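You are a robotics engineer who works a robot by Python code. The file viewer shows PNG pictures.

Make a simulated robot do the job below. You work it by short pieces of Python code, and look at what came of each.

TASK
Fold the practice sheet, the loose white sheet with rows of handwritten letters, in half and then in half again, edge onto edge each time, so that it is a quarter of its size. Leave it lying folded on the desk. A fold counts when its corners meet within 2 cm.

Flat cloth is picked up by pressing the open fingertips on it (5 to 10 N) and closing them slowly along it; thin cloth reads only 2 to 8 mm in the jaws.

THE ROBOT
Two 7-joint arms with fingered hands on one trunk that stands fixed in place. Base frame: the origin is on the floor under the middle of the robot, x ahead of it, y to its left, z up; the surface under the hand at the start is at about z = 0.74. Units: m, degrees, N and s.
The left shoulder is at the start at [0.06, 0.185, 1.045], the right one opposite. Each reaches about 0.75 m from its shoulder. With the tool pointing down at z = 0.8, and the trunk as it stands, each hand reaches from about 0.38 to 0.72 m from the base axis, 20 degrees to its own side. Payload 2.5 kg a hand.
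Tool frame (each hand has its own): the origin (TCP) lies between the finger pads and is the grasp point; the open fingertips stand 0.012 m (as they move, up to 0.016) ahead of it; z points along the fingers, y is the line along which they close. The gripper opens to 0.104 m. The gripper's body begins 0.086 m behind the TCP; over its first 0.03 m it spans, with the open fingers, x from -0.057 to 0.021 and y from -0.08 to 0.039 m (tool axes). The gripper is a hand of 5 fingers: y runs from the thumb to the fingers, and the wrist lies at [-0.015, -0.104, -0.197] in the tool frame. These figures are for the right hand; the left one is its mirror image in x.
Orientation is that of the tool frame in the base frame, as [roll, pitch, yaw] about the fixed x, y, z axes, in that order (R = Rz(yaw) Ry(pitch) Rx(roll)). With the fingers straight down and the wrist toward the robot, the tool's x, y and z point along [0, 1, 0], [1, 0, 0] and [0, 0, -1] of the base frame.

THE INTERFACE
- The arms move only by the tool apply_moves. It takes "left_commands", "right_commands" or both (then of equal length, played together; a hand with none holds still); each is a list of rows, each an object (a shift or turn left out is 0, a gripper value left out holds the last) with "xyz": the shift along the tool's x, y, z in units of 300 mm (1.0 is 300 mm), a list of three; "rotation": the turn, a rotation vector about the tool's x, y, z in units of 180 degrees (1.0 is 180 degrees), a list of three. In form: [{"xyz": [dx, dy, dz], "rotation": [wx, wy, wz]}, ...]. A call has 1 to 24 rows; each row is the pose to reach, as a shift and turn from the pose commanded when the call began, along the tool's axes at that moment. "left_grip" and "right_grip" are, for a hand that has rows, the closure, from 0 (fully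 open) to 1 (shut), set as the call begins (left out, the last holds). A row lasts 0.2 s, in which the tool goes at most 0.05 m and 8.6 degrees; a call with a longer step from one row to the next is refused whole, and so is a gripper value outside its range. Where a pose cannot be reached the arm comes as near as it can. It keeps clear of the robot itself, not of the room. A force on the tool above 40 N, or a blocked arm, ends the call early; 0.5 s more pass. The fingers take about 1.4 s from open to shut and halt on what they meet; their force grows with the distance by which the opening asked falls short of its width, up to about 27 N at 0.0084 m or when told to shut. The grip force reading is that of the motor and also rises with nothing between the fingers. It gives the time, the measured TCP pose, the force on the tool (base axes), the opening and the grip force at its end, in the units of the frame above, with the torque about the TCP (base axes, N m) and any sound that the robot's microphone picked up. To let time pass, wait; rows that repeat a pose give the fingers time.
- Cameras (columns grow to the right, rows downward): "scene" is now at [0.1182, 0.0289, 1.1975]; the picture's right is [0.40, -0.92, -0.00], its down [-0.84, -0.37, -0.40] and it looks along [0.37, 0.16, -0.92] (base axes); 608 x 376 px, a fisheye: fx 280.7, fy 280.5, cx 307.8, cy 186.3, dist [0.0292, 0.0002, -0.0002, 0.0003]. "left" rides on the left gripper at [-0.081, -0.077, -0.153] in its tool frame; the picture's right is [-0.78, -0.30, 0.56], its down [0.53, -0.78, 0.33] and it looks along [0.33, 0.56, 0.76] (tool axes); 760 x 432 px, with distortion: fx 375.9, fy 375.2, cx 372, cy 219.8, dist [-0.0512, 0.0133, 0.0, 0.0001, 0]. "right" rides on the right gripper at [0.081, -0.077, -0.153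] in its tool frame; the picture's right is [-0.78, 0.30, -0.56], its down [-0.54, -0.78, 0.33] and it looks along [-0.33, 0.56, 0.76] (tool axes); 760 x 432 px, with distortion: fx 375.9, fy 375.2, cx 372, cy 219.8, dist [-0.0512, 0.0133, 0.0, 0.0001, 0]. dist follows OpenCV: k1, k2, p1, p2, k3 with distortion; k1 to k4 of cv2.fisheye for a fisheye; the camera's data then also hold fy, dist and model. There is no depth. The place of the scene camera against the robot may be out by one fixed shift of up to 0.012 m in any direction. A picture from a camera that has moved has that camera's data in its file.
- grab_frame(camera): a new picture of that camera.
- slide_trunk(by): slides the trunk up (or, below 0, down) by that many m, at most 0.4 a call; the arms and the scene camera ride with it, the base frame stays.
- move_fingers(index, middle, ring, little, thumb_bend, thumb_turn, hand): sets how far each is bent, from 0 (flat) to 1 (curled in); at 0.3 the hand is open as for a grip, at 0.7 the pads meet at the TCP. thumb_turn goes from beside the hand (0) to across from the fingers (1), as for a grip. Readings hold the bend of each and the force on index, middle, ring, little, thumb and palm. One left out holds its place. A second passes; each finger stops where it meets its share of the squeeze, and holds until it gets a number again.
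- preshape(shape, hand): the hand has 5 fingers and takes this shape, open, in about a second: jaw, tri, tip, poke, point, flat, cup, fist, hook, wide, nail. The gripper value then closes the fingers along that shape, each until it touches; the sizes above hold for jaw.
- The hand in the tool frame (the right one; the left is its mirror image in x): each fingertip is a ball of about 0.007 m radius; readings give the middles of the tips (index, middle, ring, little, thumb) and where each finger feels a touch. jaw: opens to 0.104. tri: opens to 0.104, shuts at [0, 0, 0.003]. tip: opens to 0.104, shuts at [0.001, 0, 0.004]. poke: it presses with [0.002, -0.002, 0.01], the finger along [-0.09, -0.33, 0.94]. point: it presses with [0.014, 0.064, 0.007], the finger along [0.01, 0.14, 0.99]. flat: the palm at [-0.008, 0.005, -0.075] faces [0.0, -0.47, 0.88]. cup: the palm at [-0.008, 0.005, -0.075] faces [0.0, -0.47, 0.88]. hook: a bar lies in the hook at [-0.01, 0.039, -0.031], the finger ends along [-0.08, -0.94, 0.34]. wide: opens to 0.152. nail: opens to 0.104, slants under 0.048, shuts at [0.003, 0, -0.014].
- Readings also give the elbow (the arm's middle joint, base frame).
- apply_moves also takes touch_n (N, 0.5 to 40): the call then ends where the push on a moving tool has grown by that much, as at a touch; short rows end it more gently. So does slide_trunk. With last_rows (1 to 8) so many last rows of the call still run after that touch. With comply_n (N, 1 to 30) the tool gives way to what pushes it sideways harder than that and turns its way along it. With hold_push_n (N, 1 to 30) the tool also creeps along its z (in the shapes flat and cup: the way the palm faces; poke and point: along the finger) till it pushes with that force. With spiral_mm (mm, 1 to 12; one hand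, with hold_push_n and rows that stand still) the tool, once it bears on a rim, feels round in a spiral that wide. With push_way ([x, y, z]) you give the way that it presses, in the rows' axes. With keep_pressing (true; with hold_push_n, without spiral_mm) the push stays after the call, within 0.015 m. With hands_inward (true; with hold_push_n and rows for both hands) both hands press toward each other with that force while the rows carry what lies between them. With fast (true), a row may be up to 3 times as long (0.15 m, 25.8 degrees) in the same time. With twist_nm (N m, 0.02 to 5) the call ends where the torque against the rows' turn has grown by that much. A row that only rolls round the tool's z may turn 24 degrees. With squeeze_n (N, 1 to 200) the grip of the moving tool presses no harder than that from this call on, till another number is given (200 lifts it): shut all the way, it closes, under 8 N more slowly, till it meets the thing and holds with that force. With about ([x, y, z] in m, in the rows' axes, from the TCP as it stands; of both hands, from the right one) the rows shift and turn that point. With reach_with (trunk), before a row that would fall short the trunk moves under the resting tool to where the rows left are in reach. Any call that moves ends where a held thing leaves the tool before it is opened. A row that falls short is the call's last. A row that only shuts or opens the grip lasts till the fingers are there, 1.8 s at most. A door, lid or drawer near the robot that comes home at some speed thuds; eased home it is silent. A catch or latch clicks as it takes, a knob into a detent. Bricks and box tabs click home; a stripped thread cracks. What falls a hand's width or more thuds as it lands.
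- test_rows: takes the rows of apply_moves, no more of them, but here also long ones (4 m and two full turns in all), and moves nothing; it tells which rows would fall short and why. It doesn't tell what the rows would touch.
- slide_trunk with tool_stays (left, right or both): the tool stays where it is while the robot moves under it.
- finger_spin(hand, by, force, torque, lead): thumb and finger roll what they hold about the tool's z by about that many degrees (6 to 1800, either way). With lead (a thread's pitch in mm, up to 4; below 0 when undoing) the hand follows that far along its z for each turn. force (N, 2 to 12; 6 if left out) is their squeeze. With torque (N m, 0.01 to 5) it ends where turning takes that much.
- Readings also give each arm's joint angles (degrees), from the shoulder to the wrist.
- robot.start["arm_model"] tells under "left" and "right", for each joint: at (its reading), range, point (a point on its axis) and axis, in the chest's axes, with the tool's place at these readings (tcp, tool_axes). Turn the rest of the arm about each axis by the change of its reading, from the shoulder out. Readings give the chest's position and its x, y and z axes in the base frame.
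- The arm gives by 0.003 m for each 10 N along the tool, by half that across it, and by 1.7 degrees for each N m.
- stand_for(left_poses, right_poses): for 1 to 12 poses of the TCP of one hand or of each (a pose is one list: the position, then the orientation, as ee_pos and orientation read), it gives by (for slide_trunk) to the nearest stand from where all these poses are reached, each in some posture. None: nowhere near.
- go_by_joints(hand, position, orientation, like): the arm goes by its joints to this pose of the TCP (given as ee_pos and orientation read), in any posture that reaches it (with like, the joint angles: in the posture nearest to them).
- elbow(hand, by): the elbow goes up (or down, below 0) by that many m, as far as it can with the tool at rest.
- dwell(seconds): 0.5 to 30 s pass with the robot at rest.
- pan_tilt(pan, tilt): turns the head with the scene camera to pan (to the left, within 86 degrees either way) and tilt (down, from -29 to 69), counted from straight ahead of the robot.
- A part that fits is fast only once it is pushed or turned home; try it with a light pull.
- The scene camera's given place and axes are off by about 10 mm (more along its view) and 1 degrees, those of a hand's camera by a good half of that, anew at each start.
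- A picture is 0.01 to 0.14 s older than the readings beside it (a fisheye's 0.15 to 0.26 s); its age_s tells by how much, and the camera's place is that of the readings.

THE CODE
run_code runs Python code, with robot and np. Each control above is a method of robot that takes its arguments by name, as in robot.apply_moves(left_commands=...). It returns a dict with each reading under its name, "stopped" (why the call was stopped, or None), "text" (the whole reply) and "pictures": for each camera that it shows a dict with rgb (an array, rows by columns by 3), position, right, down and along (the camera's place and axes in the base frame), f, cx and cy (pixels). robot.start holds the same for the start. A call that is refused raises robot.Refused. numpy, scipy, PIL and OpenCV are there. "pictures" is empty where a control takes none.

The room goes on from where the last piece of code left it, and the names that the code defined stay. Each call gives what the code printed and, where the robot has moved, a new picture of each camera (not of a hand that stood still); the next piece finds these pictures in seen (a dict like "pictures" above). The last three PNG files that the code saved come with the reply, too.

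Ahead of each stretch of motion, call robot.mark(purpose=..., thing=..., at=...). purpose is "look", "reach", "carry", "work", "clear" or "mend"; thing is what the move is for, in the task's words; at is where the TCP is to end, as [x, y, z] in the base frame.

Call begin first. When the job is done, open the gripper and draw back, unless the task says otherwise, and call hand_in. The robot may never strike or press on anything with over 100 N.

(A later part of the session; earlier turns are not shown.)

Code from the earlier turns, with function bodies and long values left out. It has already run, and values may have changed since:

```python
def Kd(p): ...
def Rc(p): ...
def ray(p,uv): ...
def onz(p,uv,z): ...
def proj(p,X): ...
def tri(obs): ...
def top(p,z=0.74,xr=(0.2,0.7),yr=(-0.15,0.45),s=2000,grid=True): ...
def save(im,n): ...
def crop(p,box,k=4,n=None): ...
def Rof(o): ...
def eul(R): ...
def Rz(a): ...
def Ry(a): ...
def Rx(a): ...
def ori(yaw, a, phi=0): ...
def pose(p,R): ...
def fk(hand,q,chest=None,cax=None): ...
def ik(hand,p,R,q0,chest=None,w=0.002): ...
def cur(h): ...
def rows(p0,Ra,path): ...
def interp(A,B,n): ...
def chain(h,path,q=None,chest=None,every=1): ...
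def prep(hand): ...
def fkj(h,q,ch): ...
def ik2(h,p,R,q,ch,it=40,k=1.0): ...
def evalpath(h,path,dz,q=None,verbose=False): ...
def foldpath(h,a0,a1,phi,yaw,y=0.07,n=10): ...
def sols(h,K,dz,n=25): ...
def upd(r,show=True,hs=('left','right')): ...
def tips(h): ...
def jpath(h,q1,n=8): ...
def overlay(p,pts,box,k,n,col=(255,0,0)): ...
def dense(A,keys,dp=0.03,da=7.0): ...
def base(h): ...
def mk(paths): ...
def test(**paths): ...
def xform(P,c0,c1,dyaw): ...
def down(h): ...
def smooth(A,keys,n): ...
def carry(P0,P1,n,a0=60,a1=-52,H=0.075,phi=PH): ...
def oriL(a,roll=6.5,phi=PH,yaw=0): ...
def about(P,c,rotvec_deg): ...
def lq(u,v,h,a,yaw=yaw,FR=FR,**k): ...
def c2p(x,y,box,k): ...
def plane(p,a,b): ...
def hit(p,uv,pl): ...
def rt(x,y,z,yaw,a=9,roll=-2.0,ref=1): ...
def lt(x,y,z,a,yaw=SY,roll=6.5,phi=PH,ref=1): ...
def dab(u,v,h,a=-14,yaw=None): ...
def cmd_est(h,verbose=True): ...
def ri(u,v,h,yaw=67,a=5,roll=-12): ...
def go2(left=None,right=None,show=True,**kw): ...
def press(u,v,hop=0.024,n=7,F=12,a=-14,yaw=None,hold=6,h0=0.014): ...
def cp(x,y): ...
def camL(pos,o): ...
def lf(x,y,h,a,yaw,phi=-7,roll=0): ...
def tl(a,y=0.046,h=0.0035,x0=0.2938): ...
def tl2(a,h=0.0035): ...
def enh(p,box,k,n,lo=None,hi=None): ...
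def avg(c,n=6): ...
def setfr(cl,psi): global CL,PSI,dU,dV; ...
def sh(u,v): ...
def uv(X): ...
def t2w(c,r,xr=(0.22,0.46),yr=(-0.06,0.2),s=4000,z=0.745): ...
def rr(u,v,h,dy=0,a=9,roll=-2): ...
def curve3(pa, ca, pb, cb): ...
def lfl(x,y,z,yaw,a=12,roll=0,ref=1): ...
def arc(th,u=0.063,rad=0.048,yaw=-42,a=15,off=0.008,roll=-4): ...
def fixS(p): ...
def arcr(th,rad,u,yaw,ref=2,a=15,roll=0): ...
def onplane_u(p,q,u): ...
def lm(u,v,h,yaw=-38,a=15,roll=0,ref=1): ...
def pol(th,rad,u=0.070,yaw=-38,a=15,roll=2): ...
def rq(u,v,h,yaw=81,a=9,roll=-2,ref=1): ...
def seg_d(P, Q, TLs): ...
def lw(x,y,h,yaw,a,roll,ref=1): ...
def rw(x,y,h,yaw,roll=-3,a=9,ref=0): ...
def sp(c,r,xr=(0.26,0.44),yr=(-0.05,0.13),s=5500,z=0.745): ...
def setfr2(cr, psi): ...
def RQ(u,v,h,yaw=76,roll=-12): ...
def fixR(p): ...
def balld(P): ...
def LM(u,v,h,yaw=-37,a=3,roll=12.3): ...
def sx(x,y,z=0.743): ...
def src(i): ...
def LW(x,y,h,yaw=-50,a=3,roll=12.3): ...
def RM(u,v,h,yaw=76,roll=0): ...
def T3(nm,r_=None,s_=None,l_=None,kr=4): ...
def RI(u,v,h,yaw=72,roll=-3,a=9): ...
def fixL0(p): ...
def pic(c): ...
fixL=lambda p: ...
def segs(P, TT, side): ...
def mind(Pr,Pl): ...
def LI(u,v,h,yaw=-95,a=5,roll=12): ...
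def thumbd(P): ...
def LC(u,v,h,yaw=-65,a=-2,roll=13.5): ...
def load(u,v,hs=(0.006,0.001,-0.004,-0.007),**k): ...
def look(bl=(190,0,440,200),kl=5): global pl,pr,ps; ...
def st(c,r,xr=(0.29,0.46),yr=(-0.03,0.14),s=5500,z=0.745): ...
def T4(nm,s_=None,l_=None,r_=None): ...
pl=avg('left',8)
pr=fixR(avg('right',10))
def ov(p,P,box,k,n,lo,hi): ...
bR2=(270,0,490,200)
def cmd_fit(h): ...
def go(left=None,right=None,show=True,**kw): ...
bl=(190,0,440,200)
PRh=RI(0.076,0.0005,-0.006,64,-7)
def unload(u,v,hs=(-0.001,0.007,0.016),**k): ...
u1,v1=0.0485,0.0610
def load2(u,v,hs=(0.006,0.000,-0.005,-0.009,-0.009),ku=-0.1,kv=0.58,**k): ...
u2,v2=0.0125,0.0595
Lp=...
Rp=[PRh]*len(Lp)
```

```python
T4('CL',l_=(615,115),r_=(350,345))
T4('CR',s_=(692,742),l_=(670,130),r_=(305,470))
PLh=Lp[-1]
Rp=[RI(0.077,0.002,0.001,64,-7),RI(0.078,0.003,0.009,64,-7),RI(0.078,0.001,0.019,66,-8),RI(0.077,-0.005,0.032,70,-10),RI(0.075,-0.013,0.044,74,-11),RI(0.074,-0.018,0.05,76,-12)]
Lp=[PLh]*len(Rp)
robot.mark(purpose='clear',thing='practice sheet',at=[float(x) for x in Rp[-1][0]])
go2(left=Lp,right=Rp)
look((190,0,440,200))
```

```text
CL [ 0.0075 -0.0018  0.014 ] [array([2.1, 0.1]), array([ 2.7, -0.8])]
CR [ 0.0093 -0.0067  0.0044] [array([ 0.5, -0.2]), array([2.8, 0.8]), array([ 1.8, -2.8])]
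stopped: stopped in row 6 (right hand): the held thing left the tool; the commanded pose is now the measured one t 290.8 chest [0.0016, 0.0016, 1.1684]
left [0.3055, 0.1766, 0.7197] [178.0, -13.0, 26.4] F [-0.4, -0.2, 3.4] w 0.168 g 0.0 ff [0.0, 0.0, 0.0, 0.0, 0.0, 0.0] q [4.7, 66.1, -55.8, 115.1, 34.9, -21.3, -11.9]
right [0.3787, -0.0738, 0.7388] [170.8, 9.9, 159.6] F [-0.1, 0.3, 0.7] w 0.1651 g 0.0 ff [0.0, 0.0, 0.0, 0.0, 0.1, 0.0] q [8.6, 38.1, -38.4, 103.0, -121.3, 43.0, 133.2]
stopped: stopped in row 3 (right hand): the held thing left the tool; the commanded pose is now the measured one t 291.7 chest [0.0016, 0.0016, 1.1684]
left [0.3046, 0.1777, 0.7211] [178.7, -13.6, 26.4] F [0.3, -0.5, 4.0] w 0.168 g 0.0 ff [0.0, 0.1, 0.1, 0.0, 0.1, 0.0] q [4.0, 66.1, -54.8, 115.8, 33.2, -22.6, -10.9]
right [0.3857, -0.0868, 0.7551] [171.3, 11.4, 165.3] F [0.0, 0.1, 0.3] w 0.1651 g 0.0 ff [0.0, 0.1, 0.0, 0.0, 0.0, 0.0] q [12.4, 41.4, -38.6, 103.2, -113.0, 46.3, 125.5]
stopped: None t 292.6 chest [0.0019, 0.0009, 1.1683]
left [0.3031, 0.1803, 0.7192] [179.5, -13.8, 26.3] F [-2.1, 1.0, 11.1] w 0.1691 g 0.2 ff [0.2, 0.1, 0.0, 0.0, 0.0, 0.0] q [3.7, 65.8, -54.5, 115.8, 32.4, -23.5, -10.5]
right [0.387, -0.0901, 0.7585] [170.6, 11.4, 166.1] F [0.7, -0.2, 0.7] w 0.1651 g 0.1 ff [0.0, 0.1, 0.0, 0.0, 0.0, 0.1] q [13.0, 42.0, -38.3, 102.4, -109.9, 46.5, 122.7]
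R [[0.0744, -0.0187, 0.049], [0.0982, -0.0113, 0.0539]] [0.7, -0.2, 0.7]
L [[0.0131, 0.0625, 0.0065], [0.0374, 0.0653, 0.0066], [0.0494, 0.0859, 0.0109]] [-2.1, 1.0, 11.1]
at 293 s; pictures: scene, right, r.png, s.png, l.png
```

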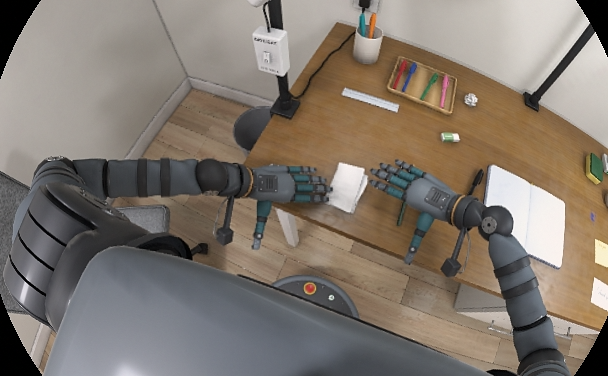

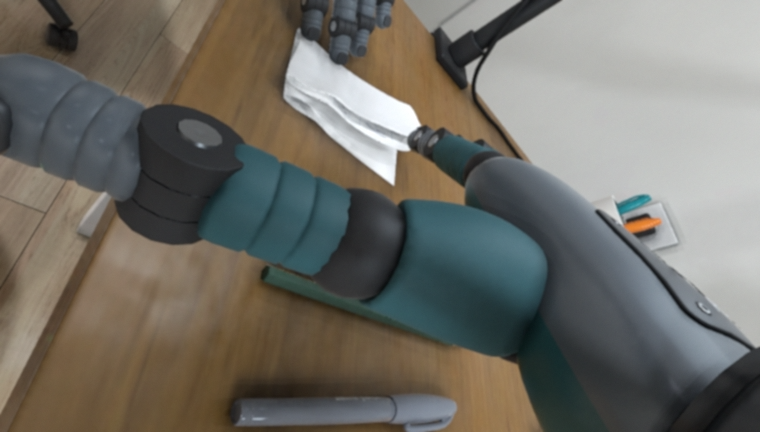

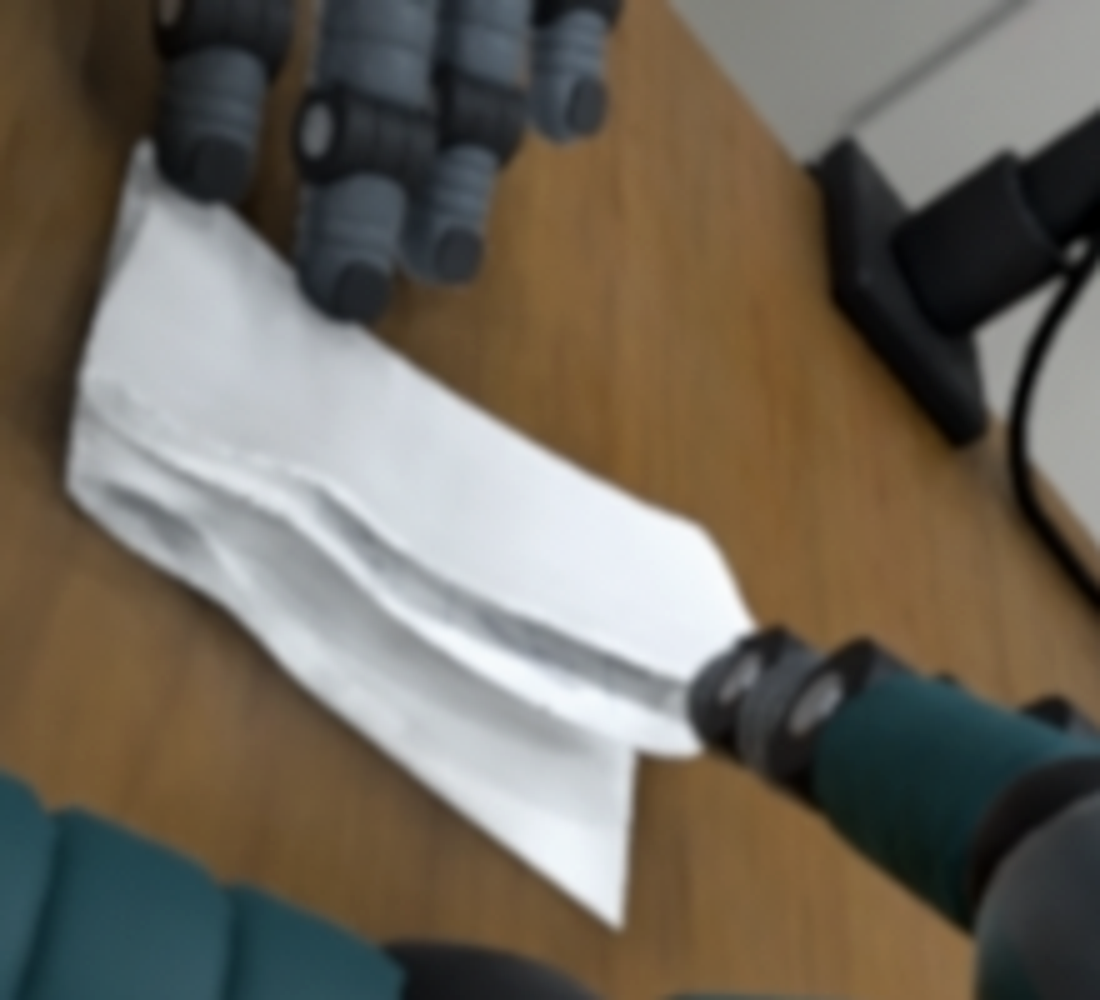

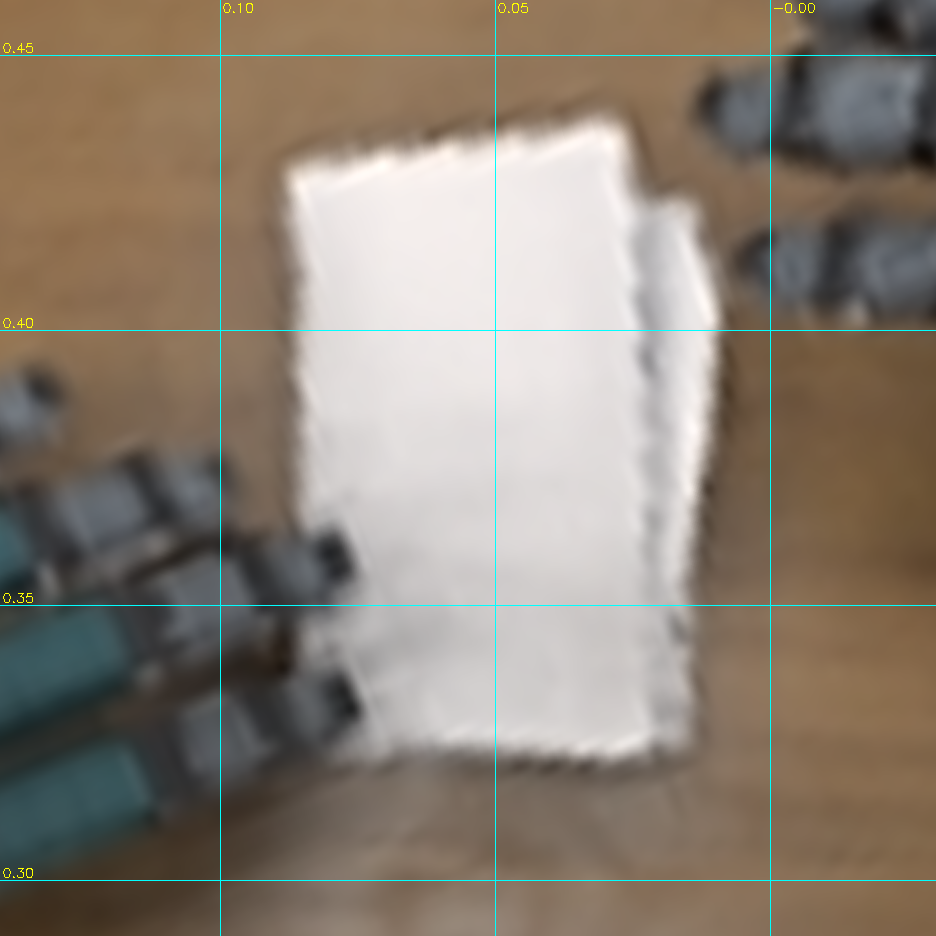

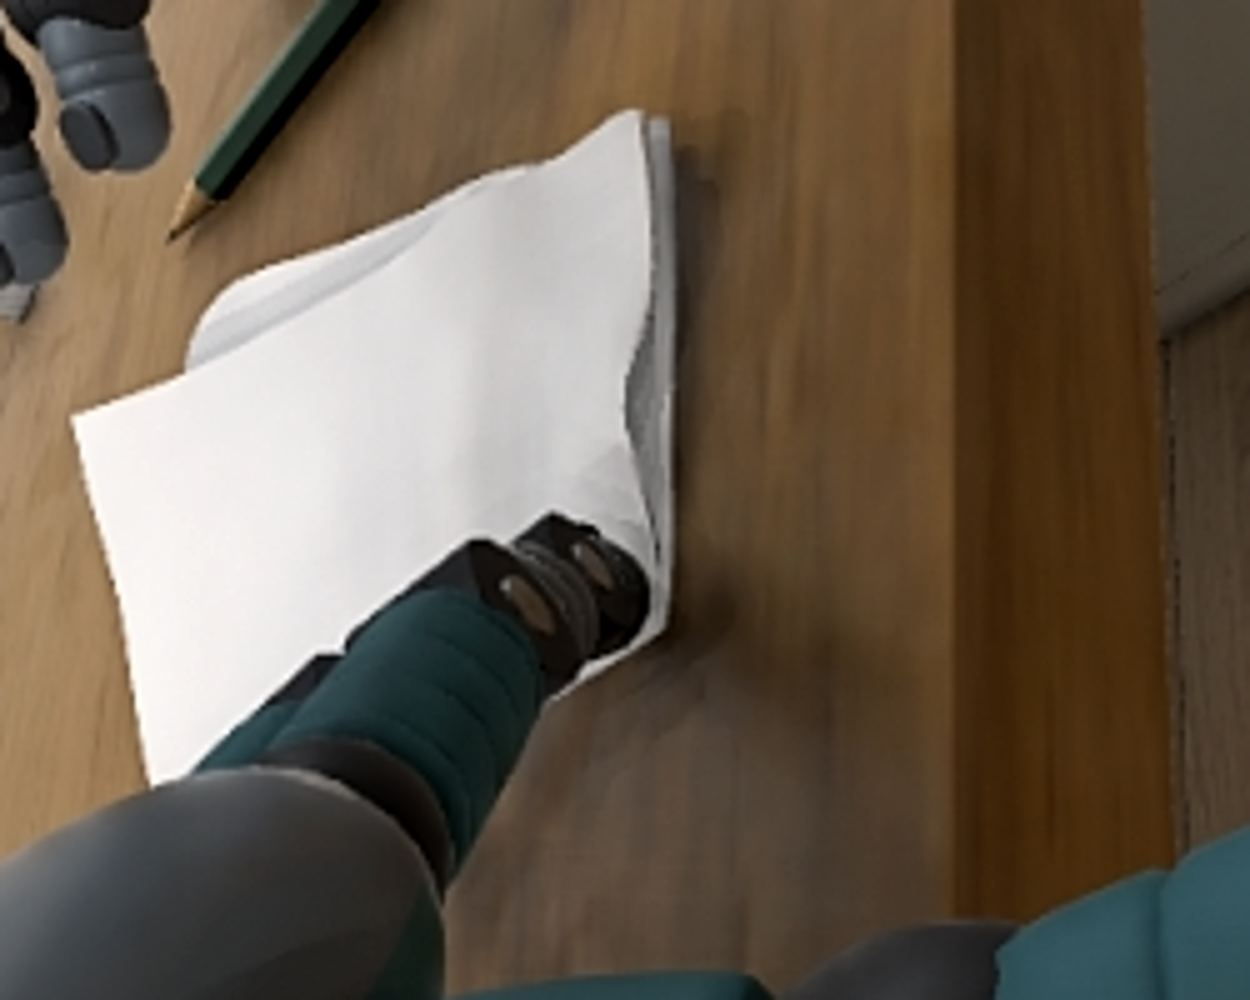

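```python
T4('LL',s_=(620,118),l_=(73,415))
T4('far fold',s_=(288,165),r_=(700,525))
T4('CL',s_=(650,750),l_=(630,110),r_=(85,385))
T4('CR',s_=(690,745),l_=(665,118),r_=(68,485))
T4('ULbump',s_=(718,310),l_=(225,290),r_=(600,735))
for nm,c in [('LR',(620,930))]:
    print(nm,[np.round(uv(onz(pr,c2p(*c,bR2,5),z))[0][:2],4).tolist() for z in (0.742,0.745,0.748,0.751,0.754)])
T4('UL?',s_=(692,205),r_=(700,745))
enh(pr,(330,80,440,200),9,'r.png',60,255)
enh(pl,(195,10,335,170),7,'l.png',120,255)
```

```text
LL [0.1001 0.0108 0.0435] [array([-0.1, -0.3]), array([ 0.7, -0.8])]
far fold [0.104  0.0684 0.0211] [array([ 0.6, -0.6]), array([-2. , -1.2])]
CL [0.0045 0.0012 0.012 ] [array([ 0.3, -0.1]), array([2.5, 0.3]), array([ 1.8, -1.4])]
CR [ 0.0089 -0.0059  0.0045] [array([ 0.4, -0.4]), array([ 2.3, -0.1]), array([ 0.9, -1.4])]
ULbump [ 0.0772 -0.0066  0.0292] [array([-0. , -1.1]), array([ 6., -2.]), array([ 3.1, -2.1])]
LR [[0.1121, -0.0032], [0.1084, -0.0072], [0.1048, -0.0112], [0.1012, -0.0153], [0.0976, -0.0193]]
UL? [ 0.0904 -0.0024  0.0331] [array([-0.1,  0.1]), array([0.5, 0.3])]
at 293 s; pictures: r.png, l.png
```

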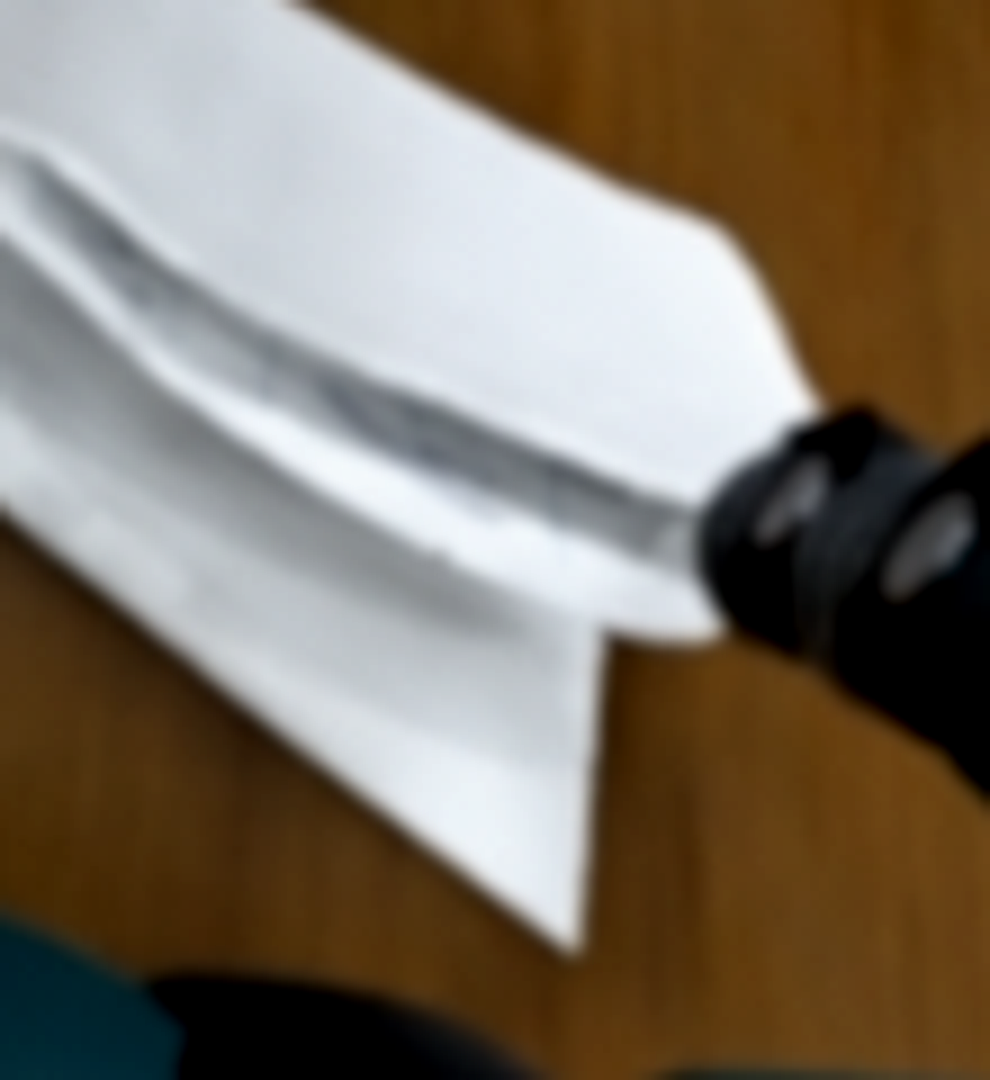

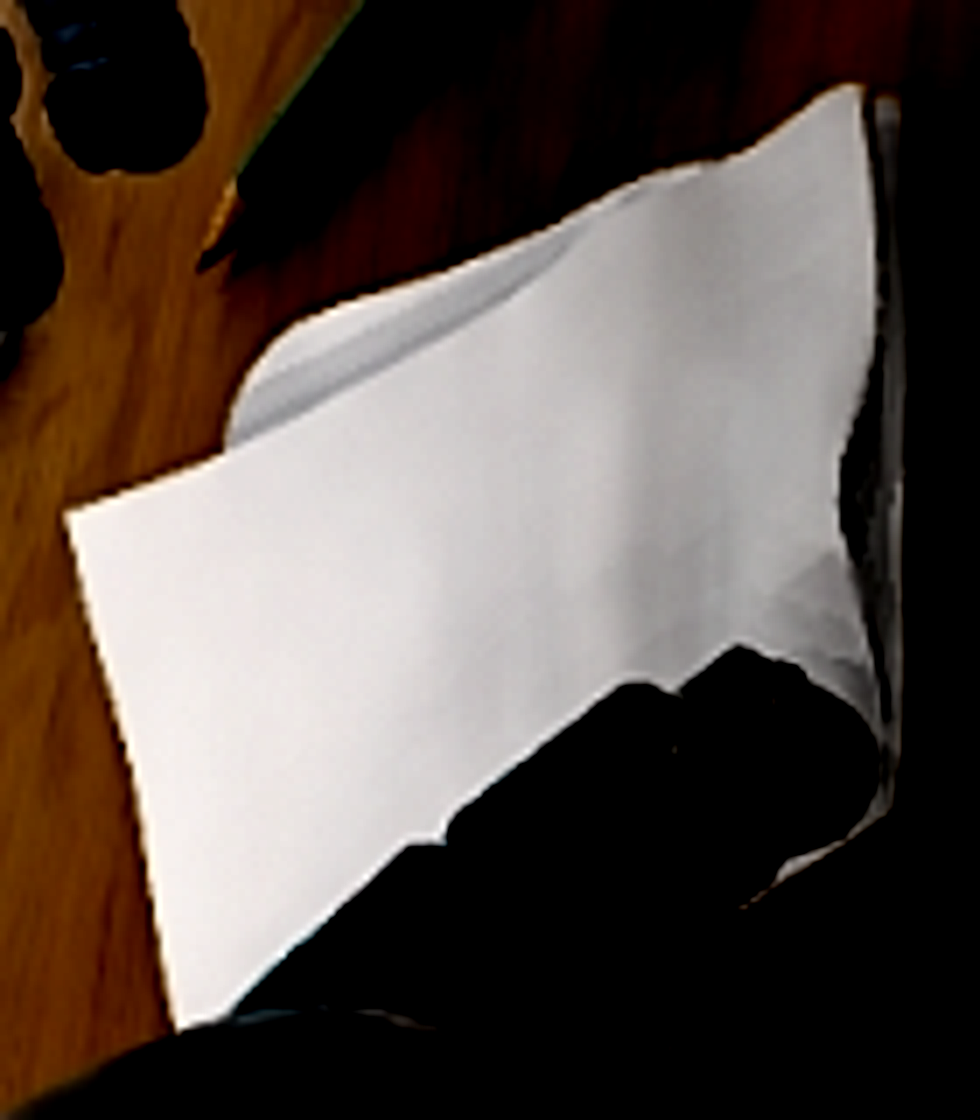

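```python
Lp=[LC(0.0115,0.066,-0.001,-64),LC(0.0125,0.064,0.007,-64),LC(0.013,0.064,0.016,-64),LC(0.016,0.069,0.028,-64),LC(0.022,0.078,0.040,-64),LC(0.026,0.084,0.046,-64)]
PR0=RI(0.074,-0.018,0.05,76,-12);PR1=RI(0.074,-0.022,0.072,76,-12)
Rp=smooth(PR0,[RI(0.074,-0.020,0.061,76,-12),PR1],len(Lp))
print([(balld(l),thumbd(l)) for l in Lp])
robot.mark(purpose='clear',thing='practice sheet',at=[float(x) for x in Lp[-1][0]])
go2(left=Lp,right=Rp)
bR2=(250,20,470,220)
look((170,0,420,200))
```

```text
[(np.float64(0.066), np.float64(0.109)), (np.float64(0.073), np.float64(0.112)), (np.float64(0.079), np.float64(0.116)), (np.float64(0.085), np.float64(0.119)), (np.float64(0.09), np.float64(0.121)), (np.float64(0.092), np.float64(0.121))]
stopped: stopped in row 6 (left hand): the held thing left the tool; the commanded pose is now the measured one t 294.1 chest [0.0021, 0.0005, 1.1688]
left [0.3087, 0.1814, 0.7481] [-177.7, -13.7, 25.9] F [0.1, -0.2, 0.0] w 0.1673 g 0.1 ff [0.0, 0.1, 0.1, 0.1, 0.1, 0.0] q [6.1, 68.6, -52.8, 122.4, 34.3, -31.6, -8.5]
right [0.3881, -0.0923, 0.774] [170.6, 11.4, 166.1] F [-0.3, 0.3, -0.3] w 0.1651 g 0.1 ff [0.0, 0.0, 0.1, 0.0, 0.0, 0.0] q [13.2, 43.6, -37.3, 105.5, -109.9, 47.9, 125.0]
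stopped: None t 295.0 chest [0.0022, 0.0007, 1.1688]
left [0.3187, 0.1974, 0.7669] [-178.2, -13.0, 26.0] F [0.3, 0.7, 0.6] w 0.1673 g 0.1 ff [0.1, 0.0, 0.0, 0.0, 0.1, 0.0] q [10.5, 73.3, -53.6, 122.7, 44.4, -29.5, -13.4]
right [0.3879, -0.0942, 0.7826] [171.1, 11.7, 166.2] F [-0.5, -0.2, -0.5] w 0.1651 g 0.1 ff [0.1, 0.0, 0.0, 0.0, 0.0, 0.0] q [13.5, 44.4, -36.9, 107.2, -110.7, 49.0, 126.9]
R [[0.0754, -0.0224, 0.0722], [0.0991, -0.015, 0.0771]] [-0.5, -0.2, -0.5]
L [[0.0272, 0.0833, 0.0454], [0.0511, 0.086, 0.046], [0.0657, 0.1029, 0.0544]] [0.3, 0.7, 0.6]
at 295 s; pictures: scene, right, left, r.png, s.png, l.png
```

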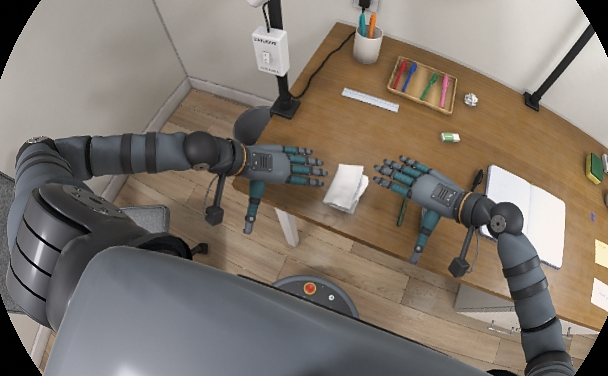

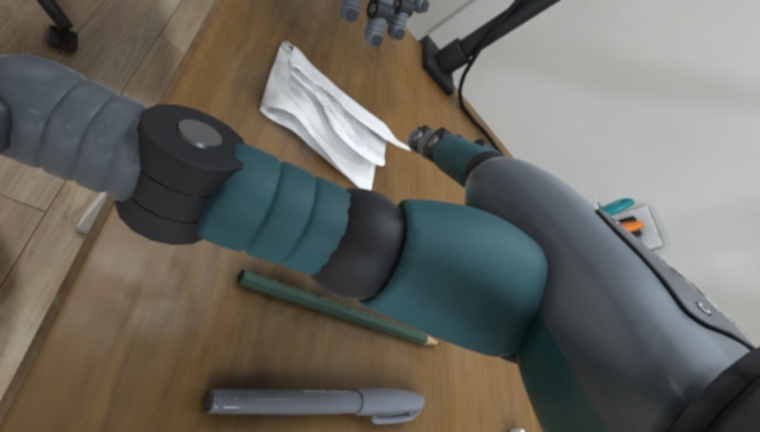

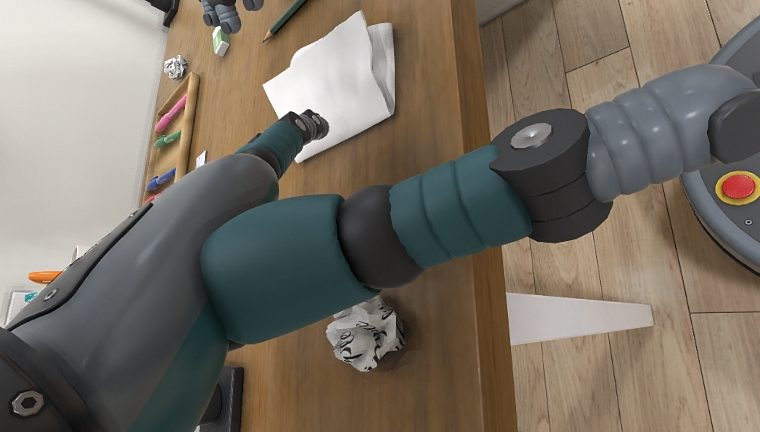

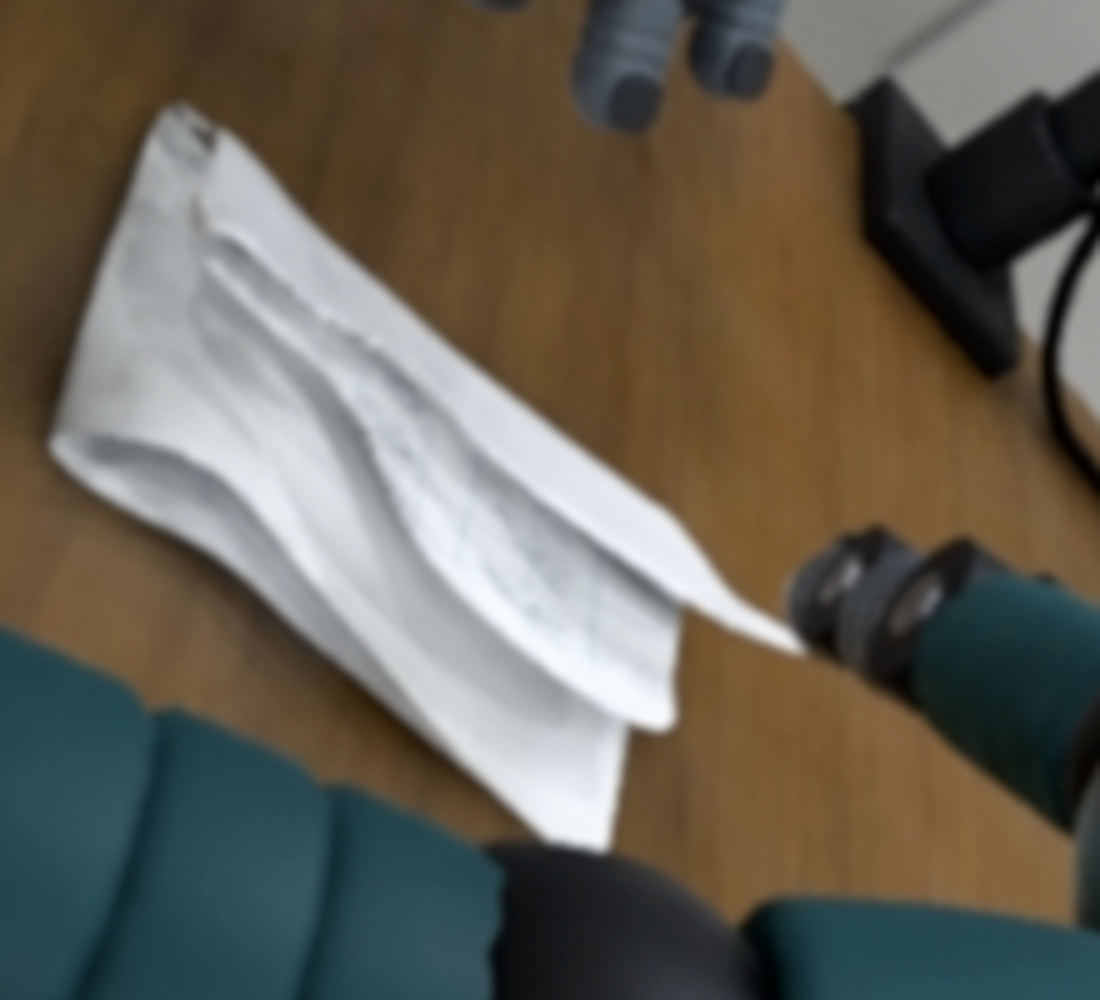

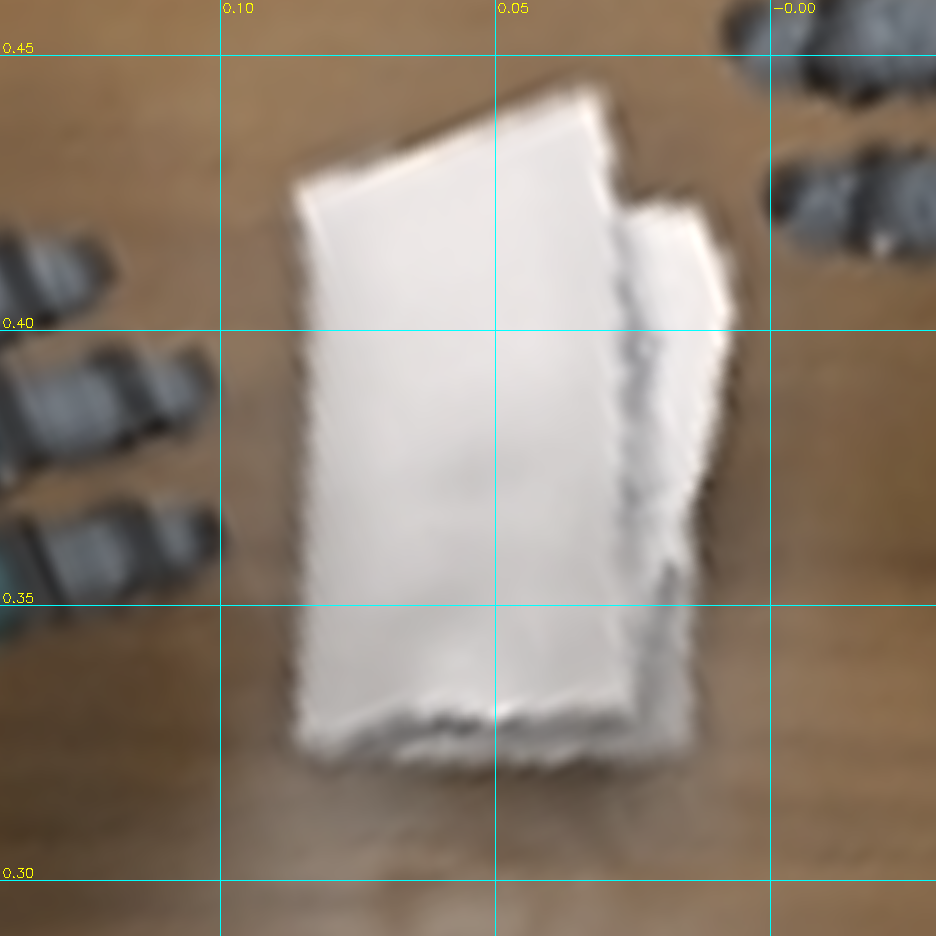

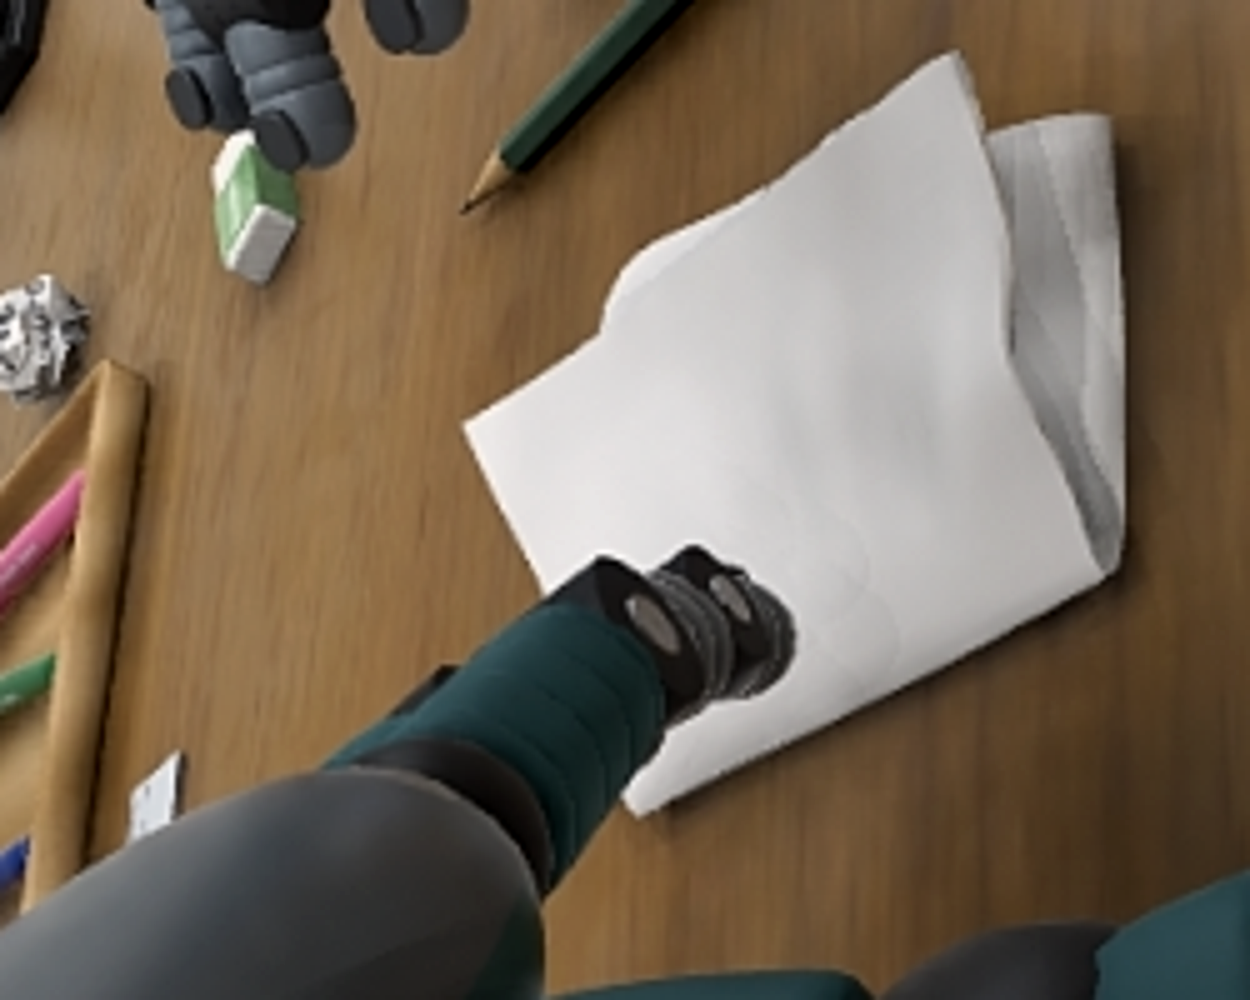

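```python
bl=(170,0,420,200)
T4('LL',s_=(592,90),l_=(463,425),r_=(810,655))
T4('far fold',s_=(296,185),l_=(638,818))
T4('far fold top',s_=(296,185),l_=(622,795),r_=(668,508))
T4('CL',s_=(630,700),l_=(955,52),r_=(205,240))
T4('CR',s_=(692,748),l_=(1110,116),r_=(50,442))
T4('apex',s_=(300,750),l_=(1110,572),r_=(175,102))
T4('UL',s_=(695,207),r_=(675,725))
T4('ULbump',s_=(733,310),l_=(640,255),r_=(540,665))
T4('hump',s_=(430,705),l_=(1007,360),r_=(218,130))
```

```text
LL [0.1065 0.0141 0.0431] [array([ 0.8, -0.5]), array([1.3, 0.4]), array([-0.8, -1.9])]
far fold [0.1059 0.0692 0.0075] [array([-0. , -0.1]), array([ 0.2, -0.2])]
far fold top [0.1051 0.0675 0.0122] [array([ 0.7, -0.5]), array([-0.9,  0.6]), array([-2.5, -1.2])]
CL [0.0044 0.0049 0.0334] [array([0.2, 0.3]), array([0.6, 0.9]), array([ 1.4, -0.4])]
CR [ 0.0066 -0.0063  0.0038] [array([-0. ,  0.5]), array([-0. ,  0.6]), array([1.5, 0.2])]
apex [0.0042 0.0653 0.0063] [array([-0. , -0.1]), array([-0.9,  0.1]), array([-1.1, -0.2])]
UL [ 0.0932 -0.0033  0.0293] [array([ 0.2, -0.2]), array([-0.8, -0.5])]
ULbump [ 0.0738 -0.0086  0.0297] [array([-0.8,  0. ]), array([ 6.1, -1.8]), array([7.8, 1. ])]
hump [0.0063 0.0414 0.0223] [array([-0.4,  0.2]), array([-0.3, -0.8]), array([0.6, 1.1])]
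at 295 s; pictures: none, as the robot has not moved
```

```python
pl=avg('left',10)
enh(pl,(350,0,410,130),9,'l.png',60,255)
g=pl['rgb'].astype(np.float32).mean(2)[0:180,250:410]
import cv2
g=cv2.resize(g,None,fx=6,fy=6,interpolation=cv2.INTER_CUBIC)
hp=g-cv2.GaussianBlur(g,(0,0),25)
hp=cv2.GaussianBlur(hp,(0,0),3)
from PIL import Image
Image.fromarray(np.clip(128+hp*18,0,255).astype(np.uint8)).save('hp.png')
pr=fixR(avg('right',10))
enh(pr,(255,30,345,150),10,'r.png',60,255)
```

```text
at 295 s; pictures: l.png, hp.png, r.png
```

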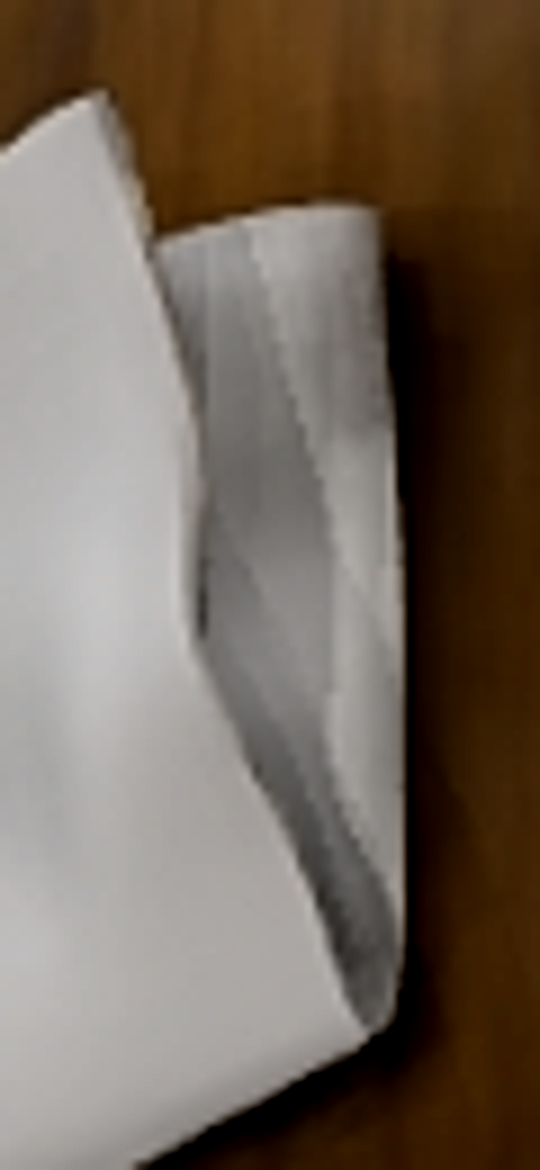

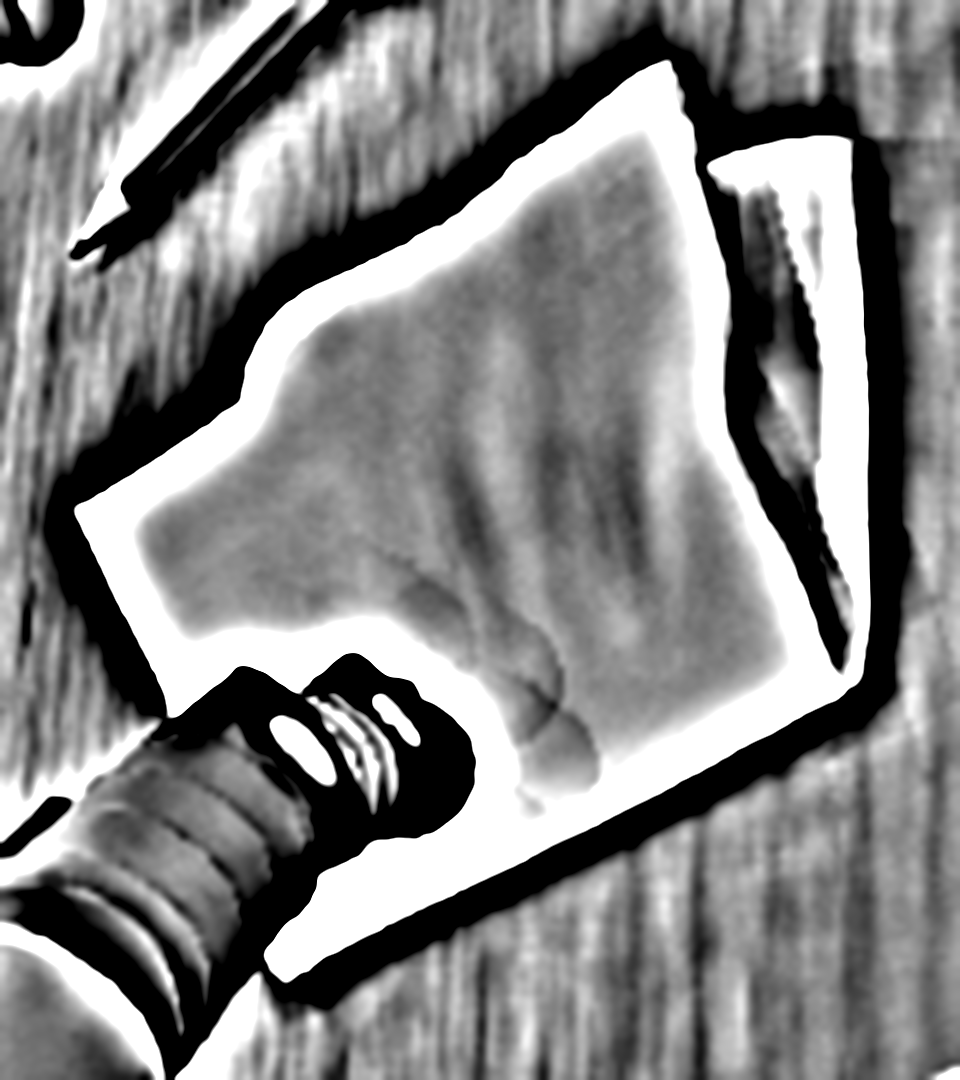

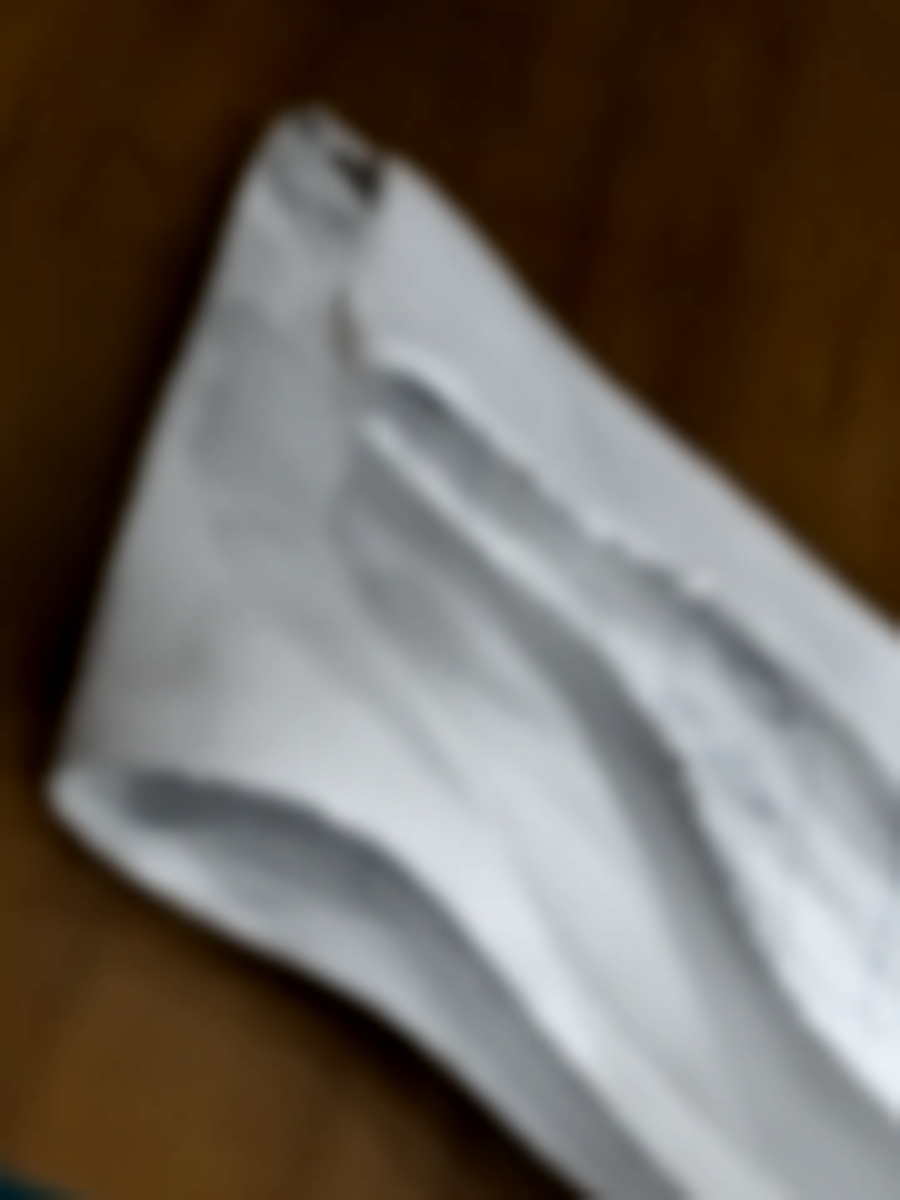

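```python
ps=fixS(avg('scene',16))
enh(pr,(350,105,420,175),14,'r.png',60,255)
enh(pl,(255,60,335,175),9,'l.png',60,255)
save(top(ps,0.745,(0.39,0.46),(-0.005,0.10),9000),'s.png')
print(pr['position'],pl['position'],ps['position'])
```

```text
[ 0.2583 -0.1667  0.9005] [0.183  0.2113 0.8988] [0.1172 0.0287 1.3208]
at 295 s; pictures: r.png, l.png, s.png
```

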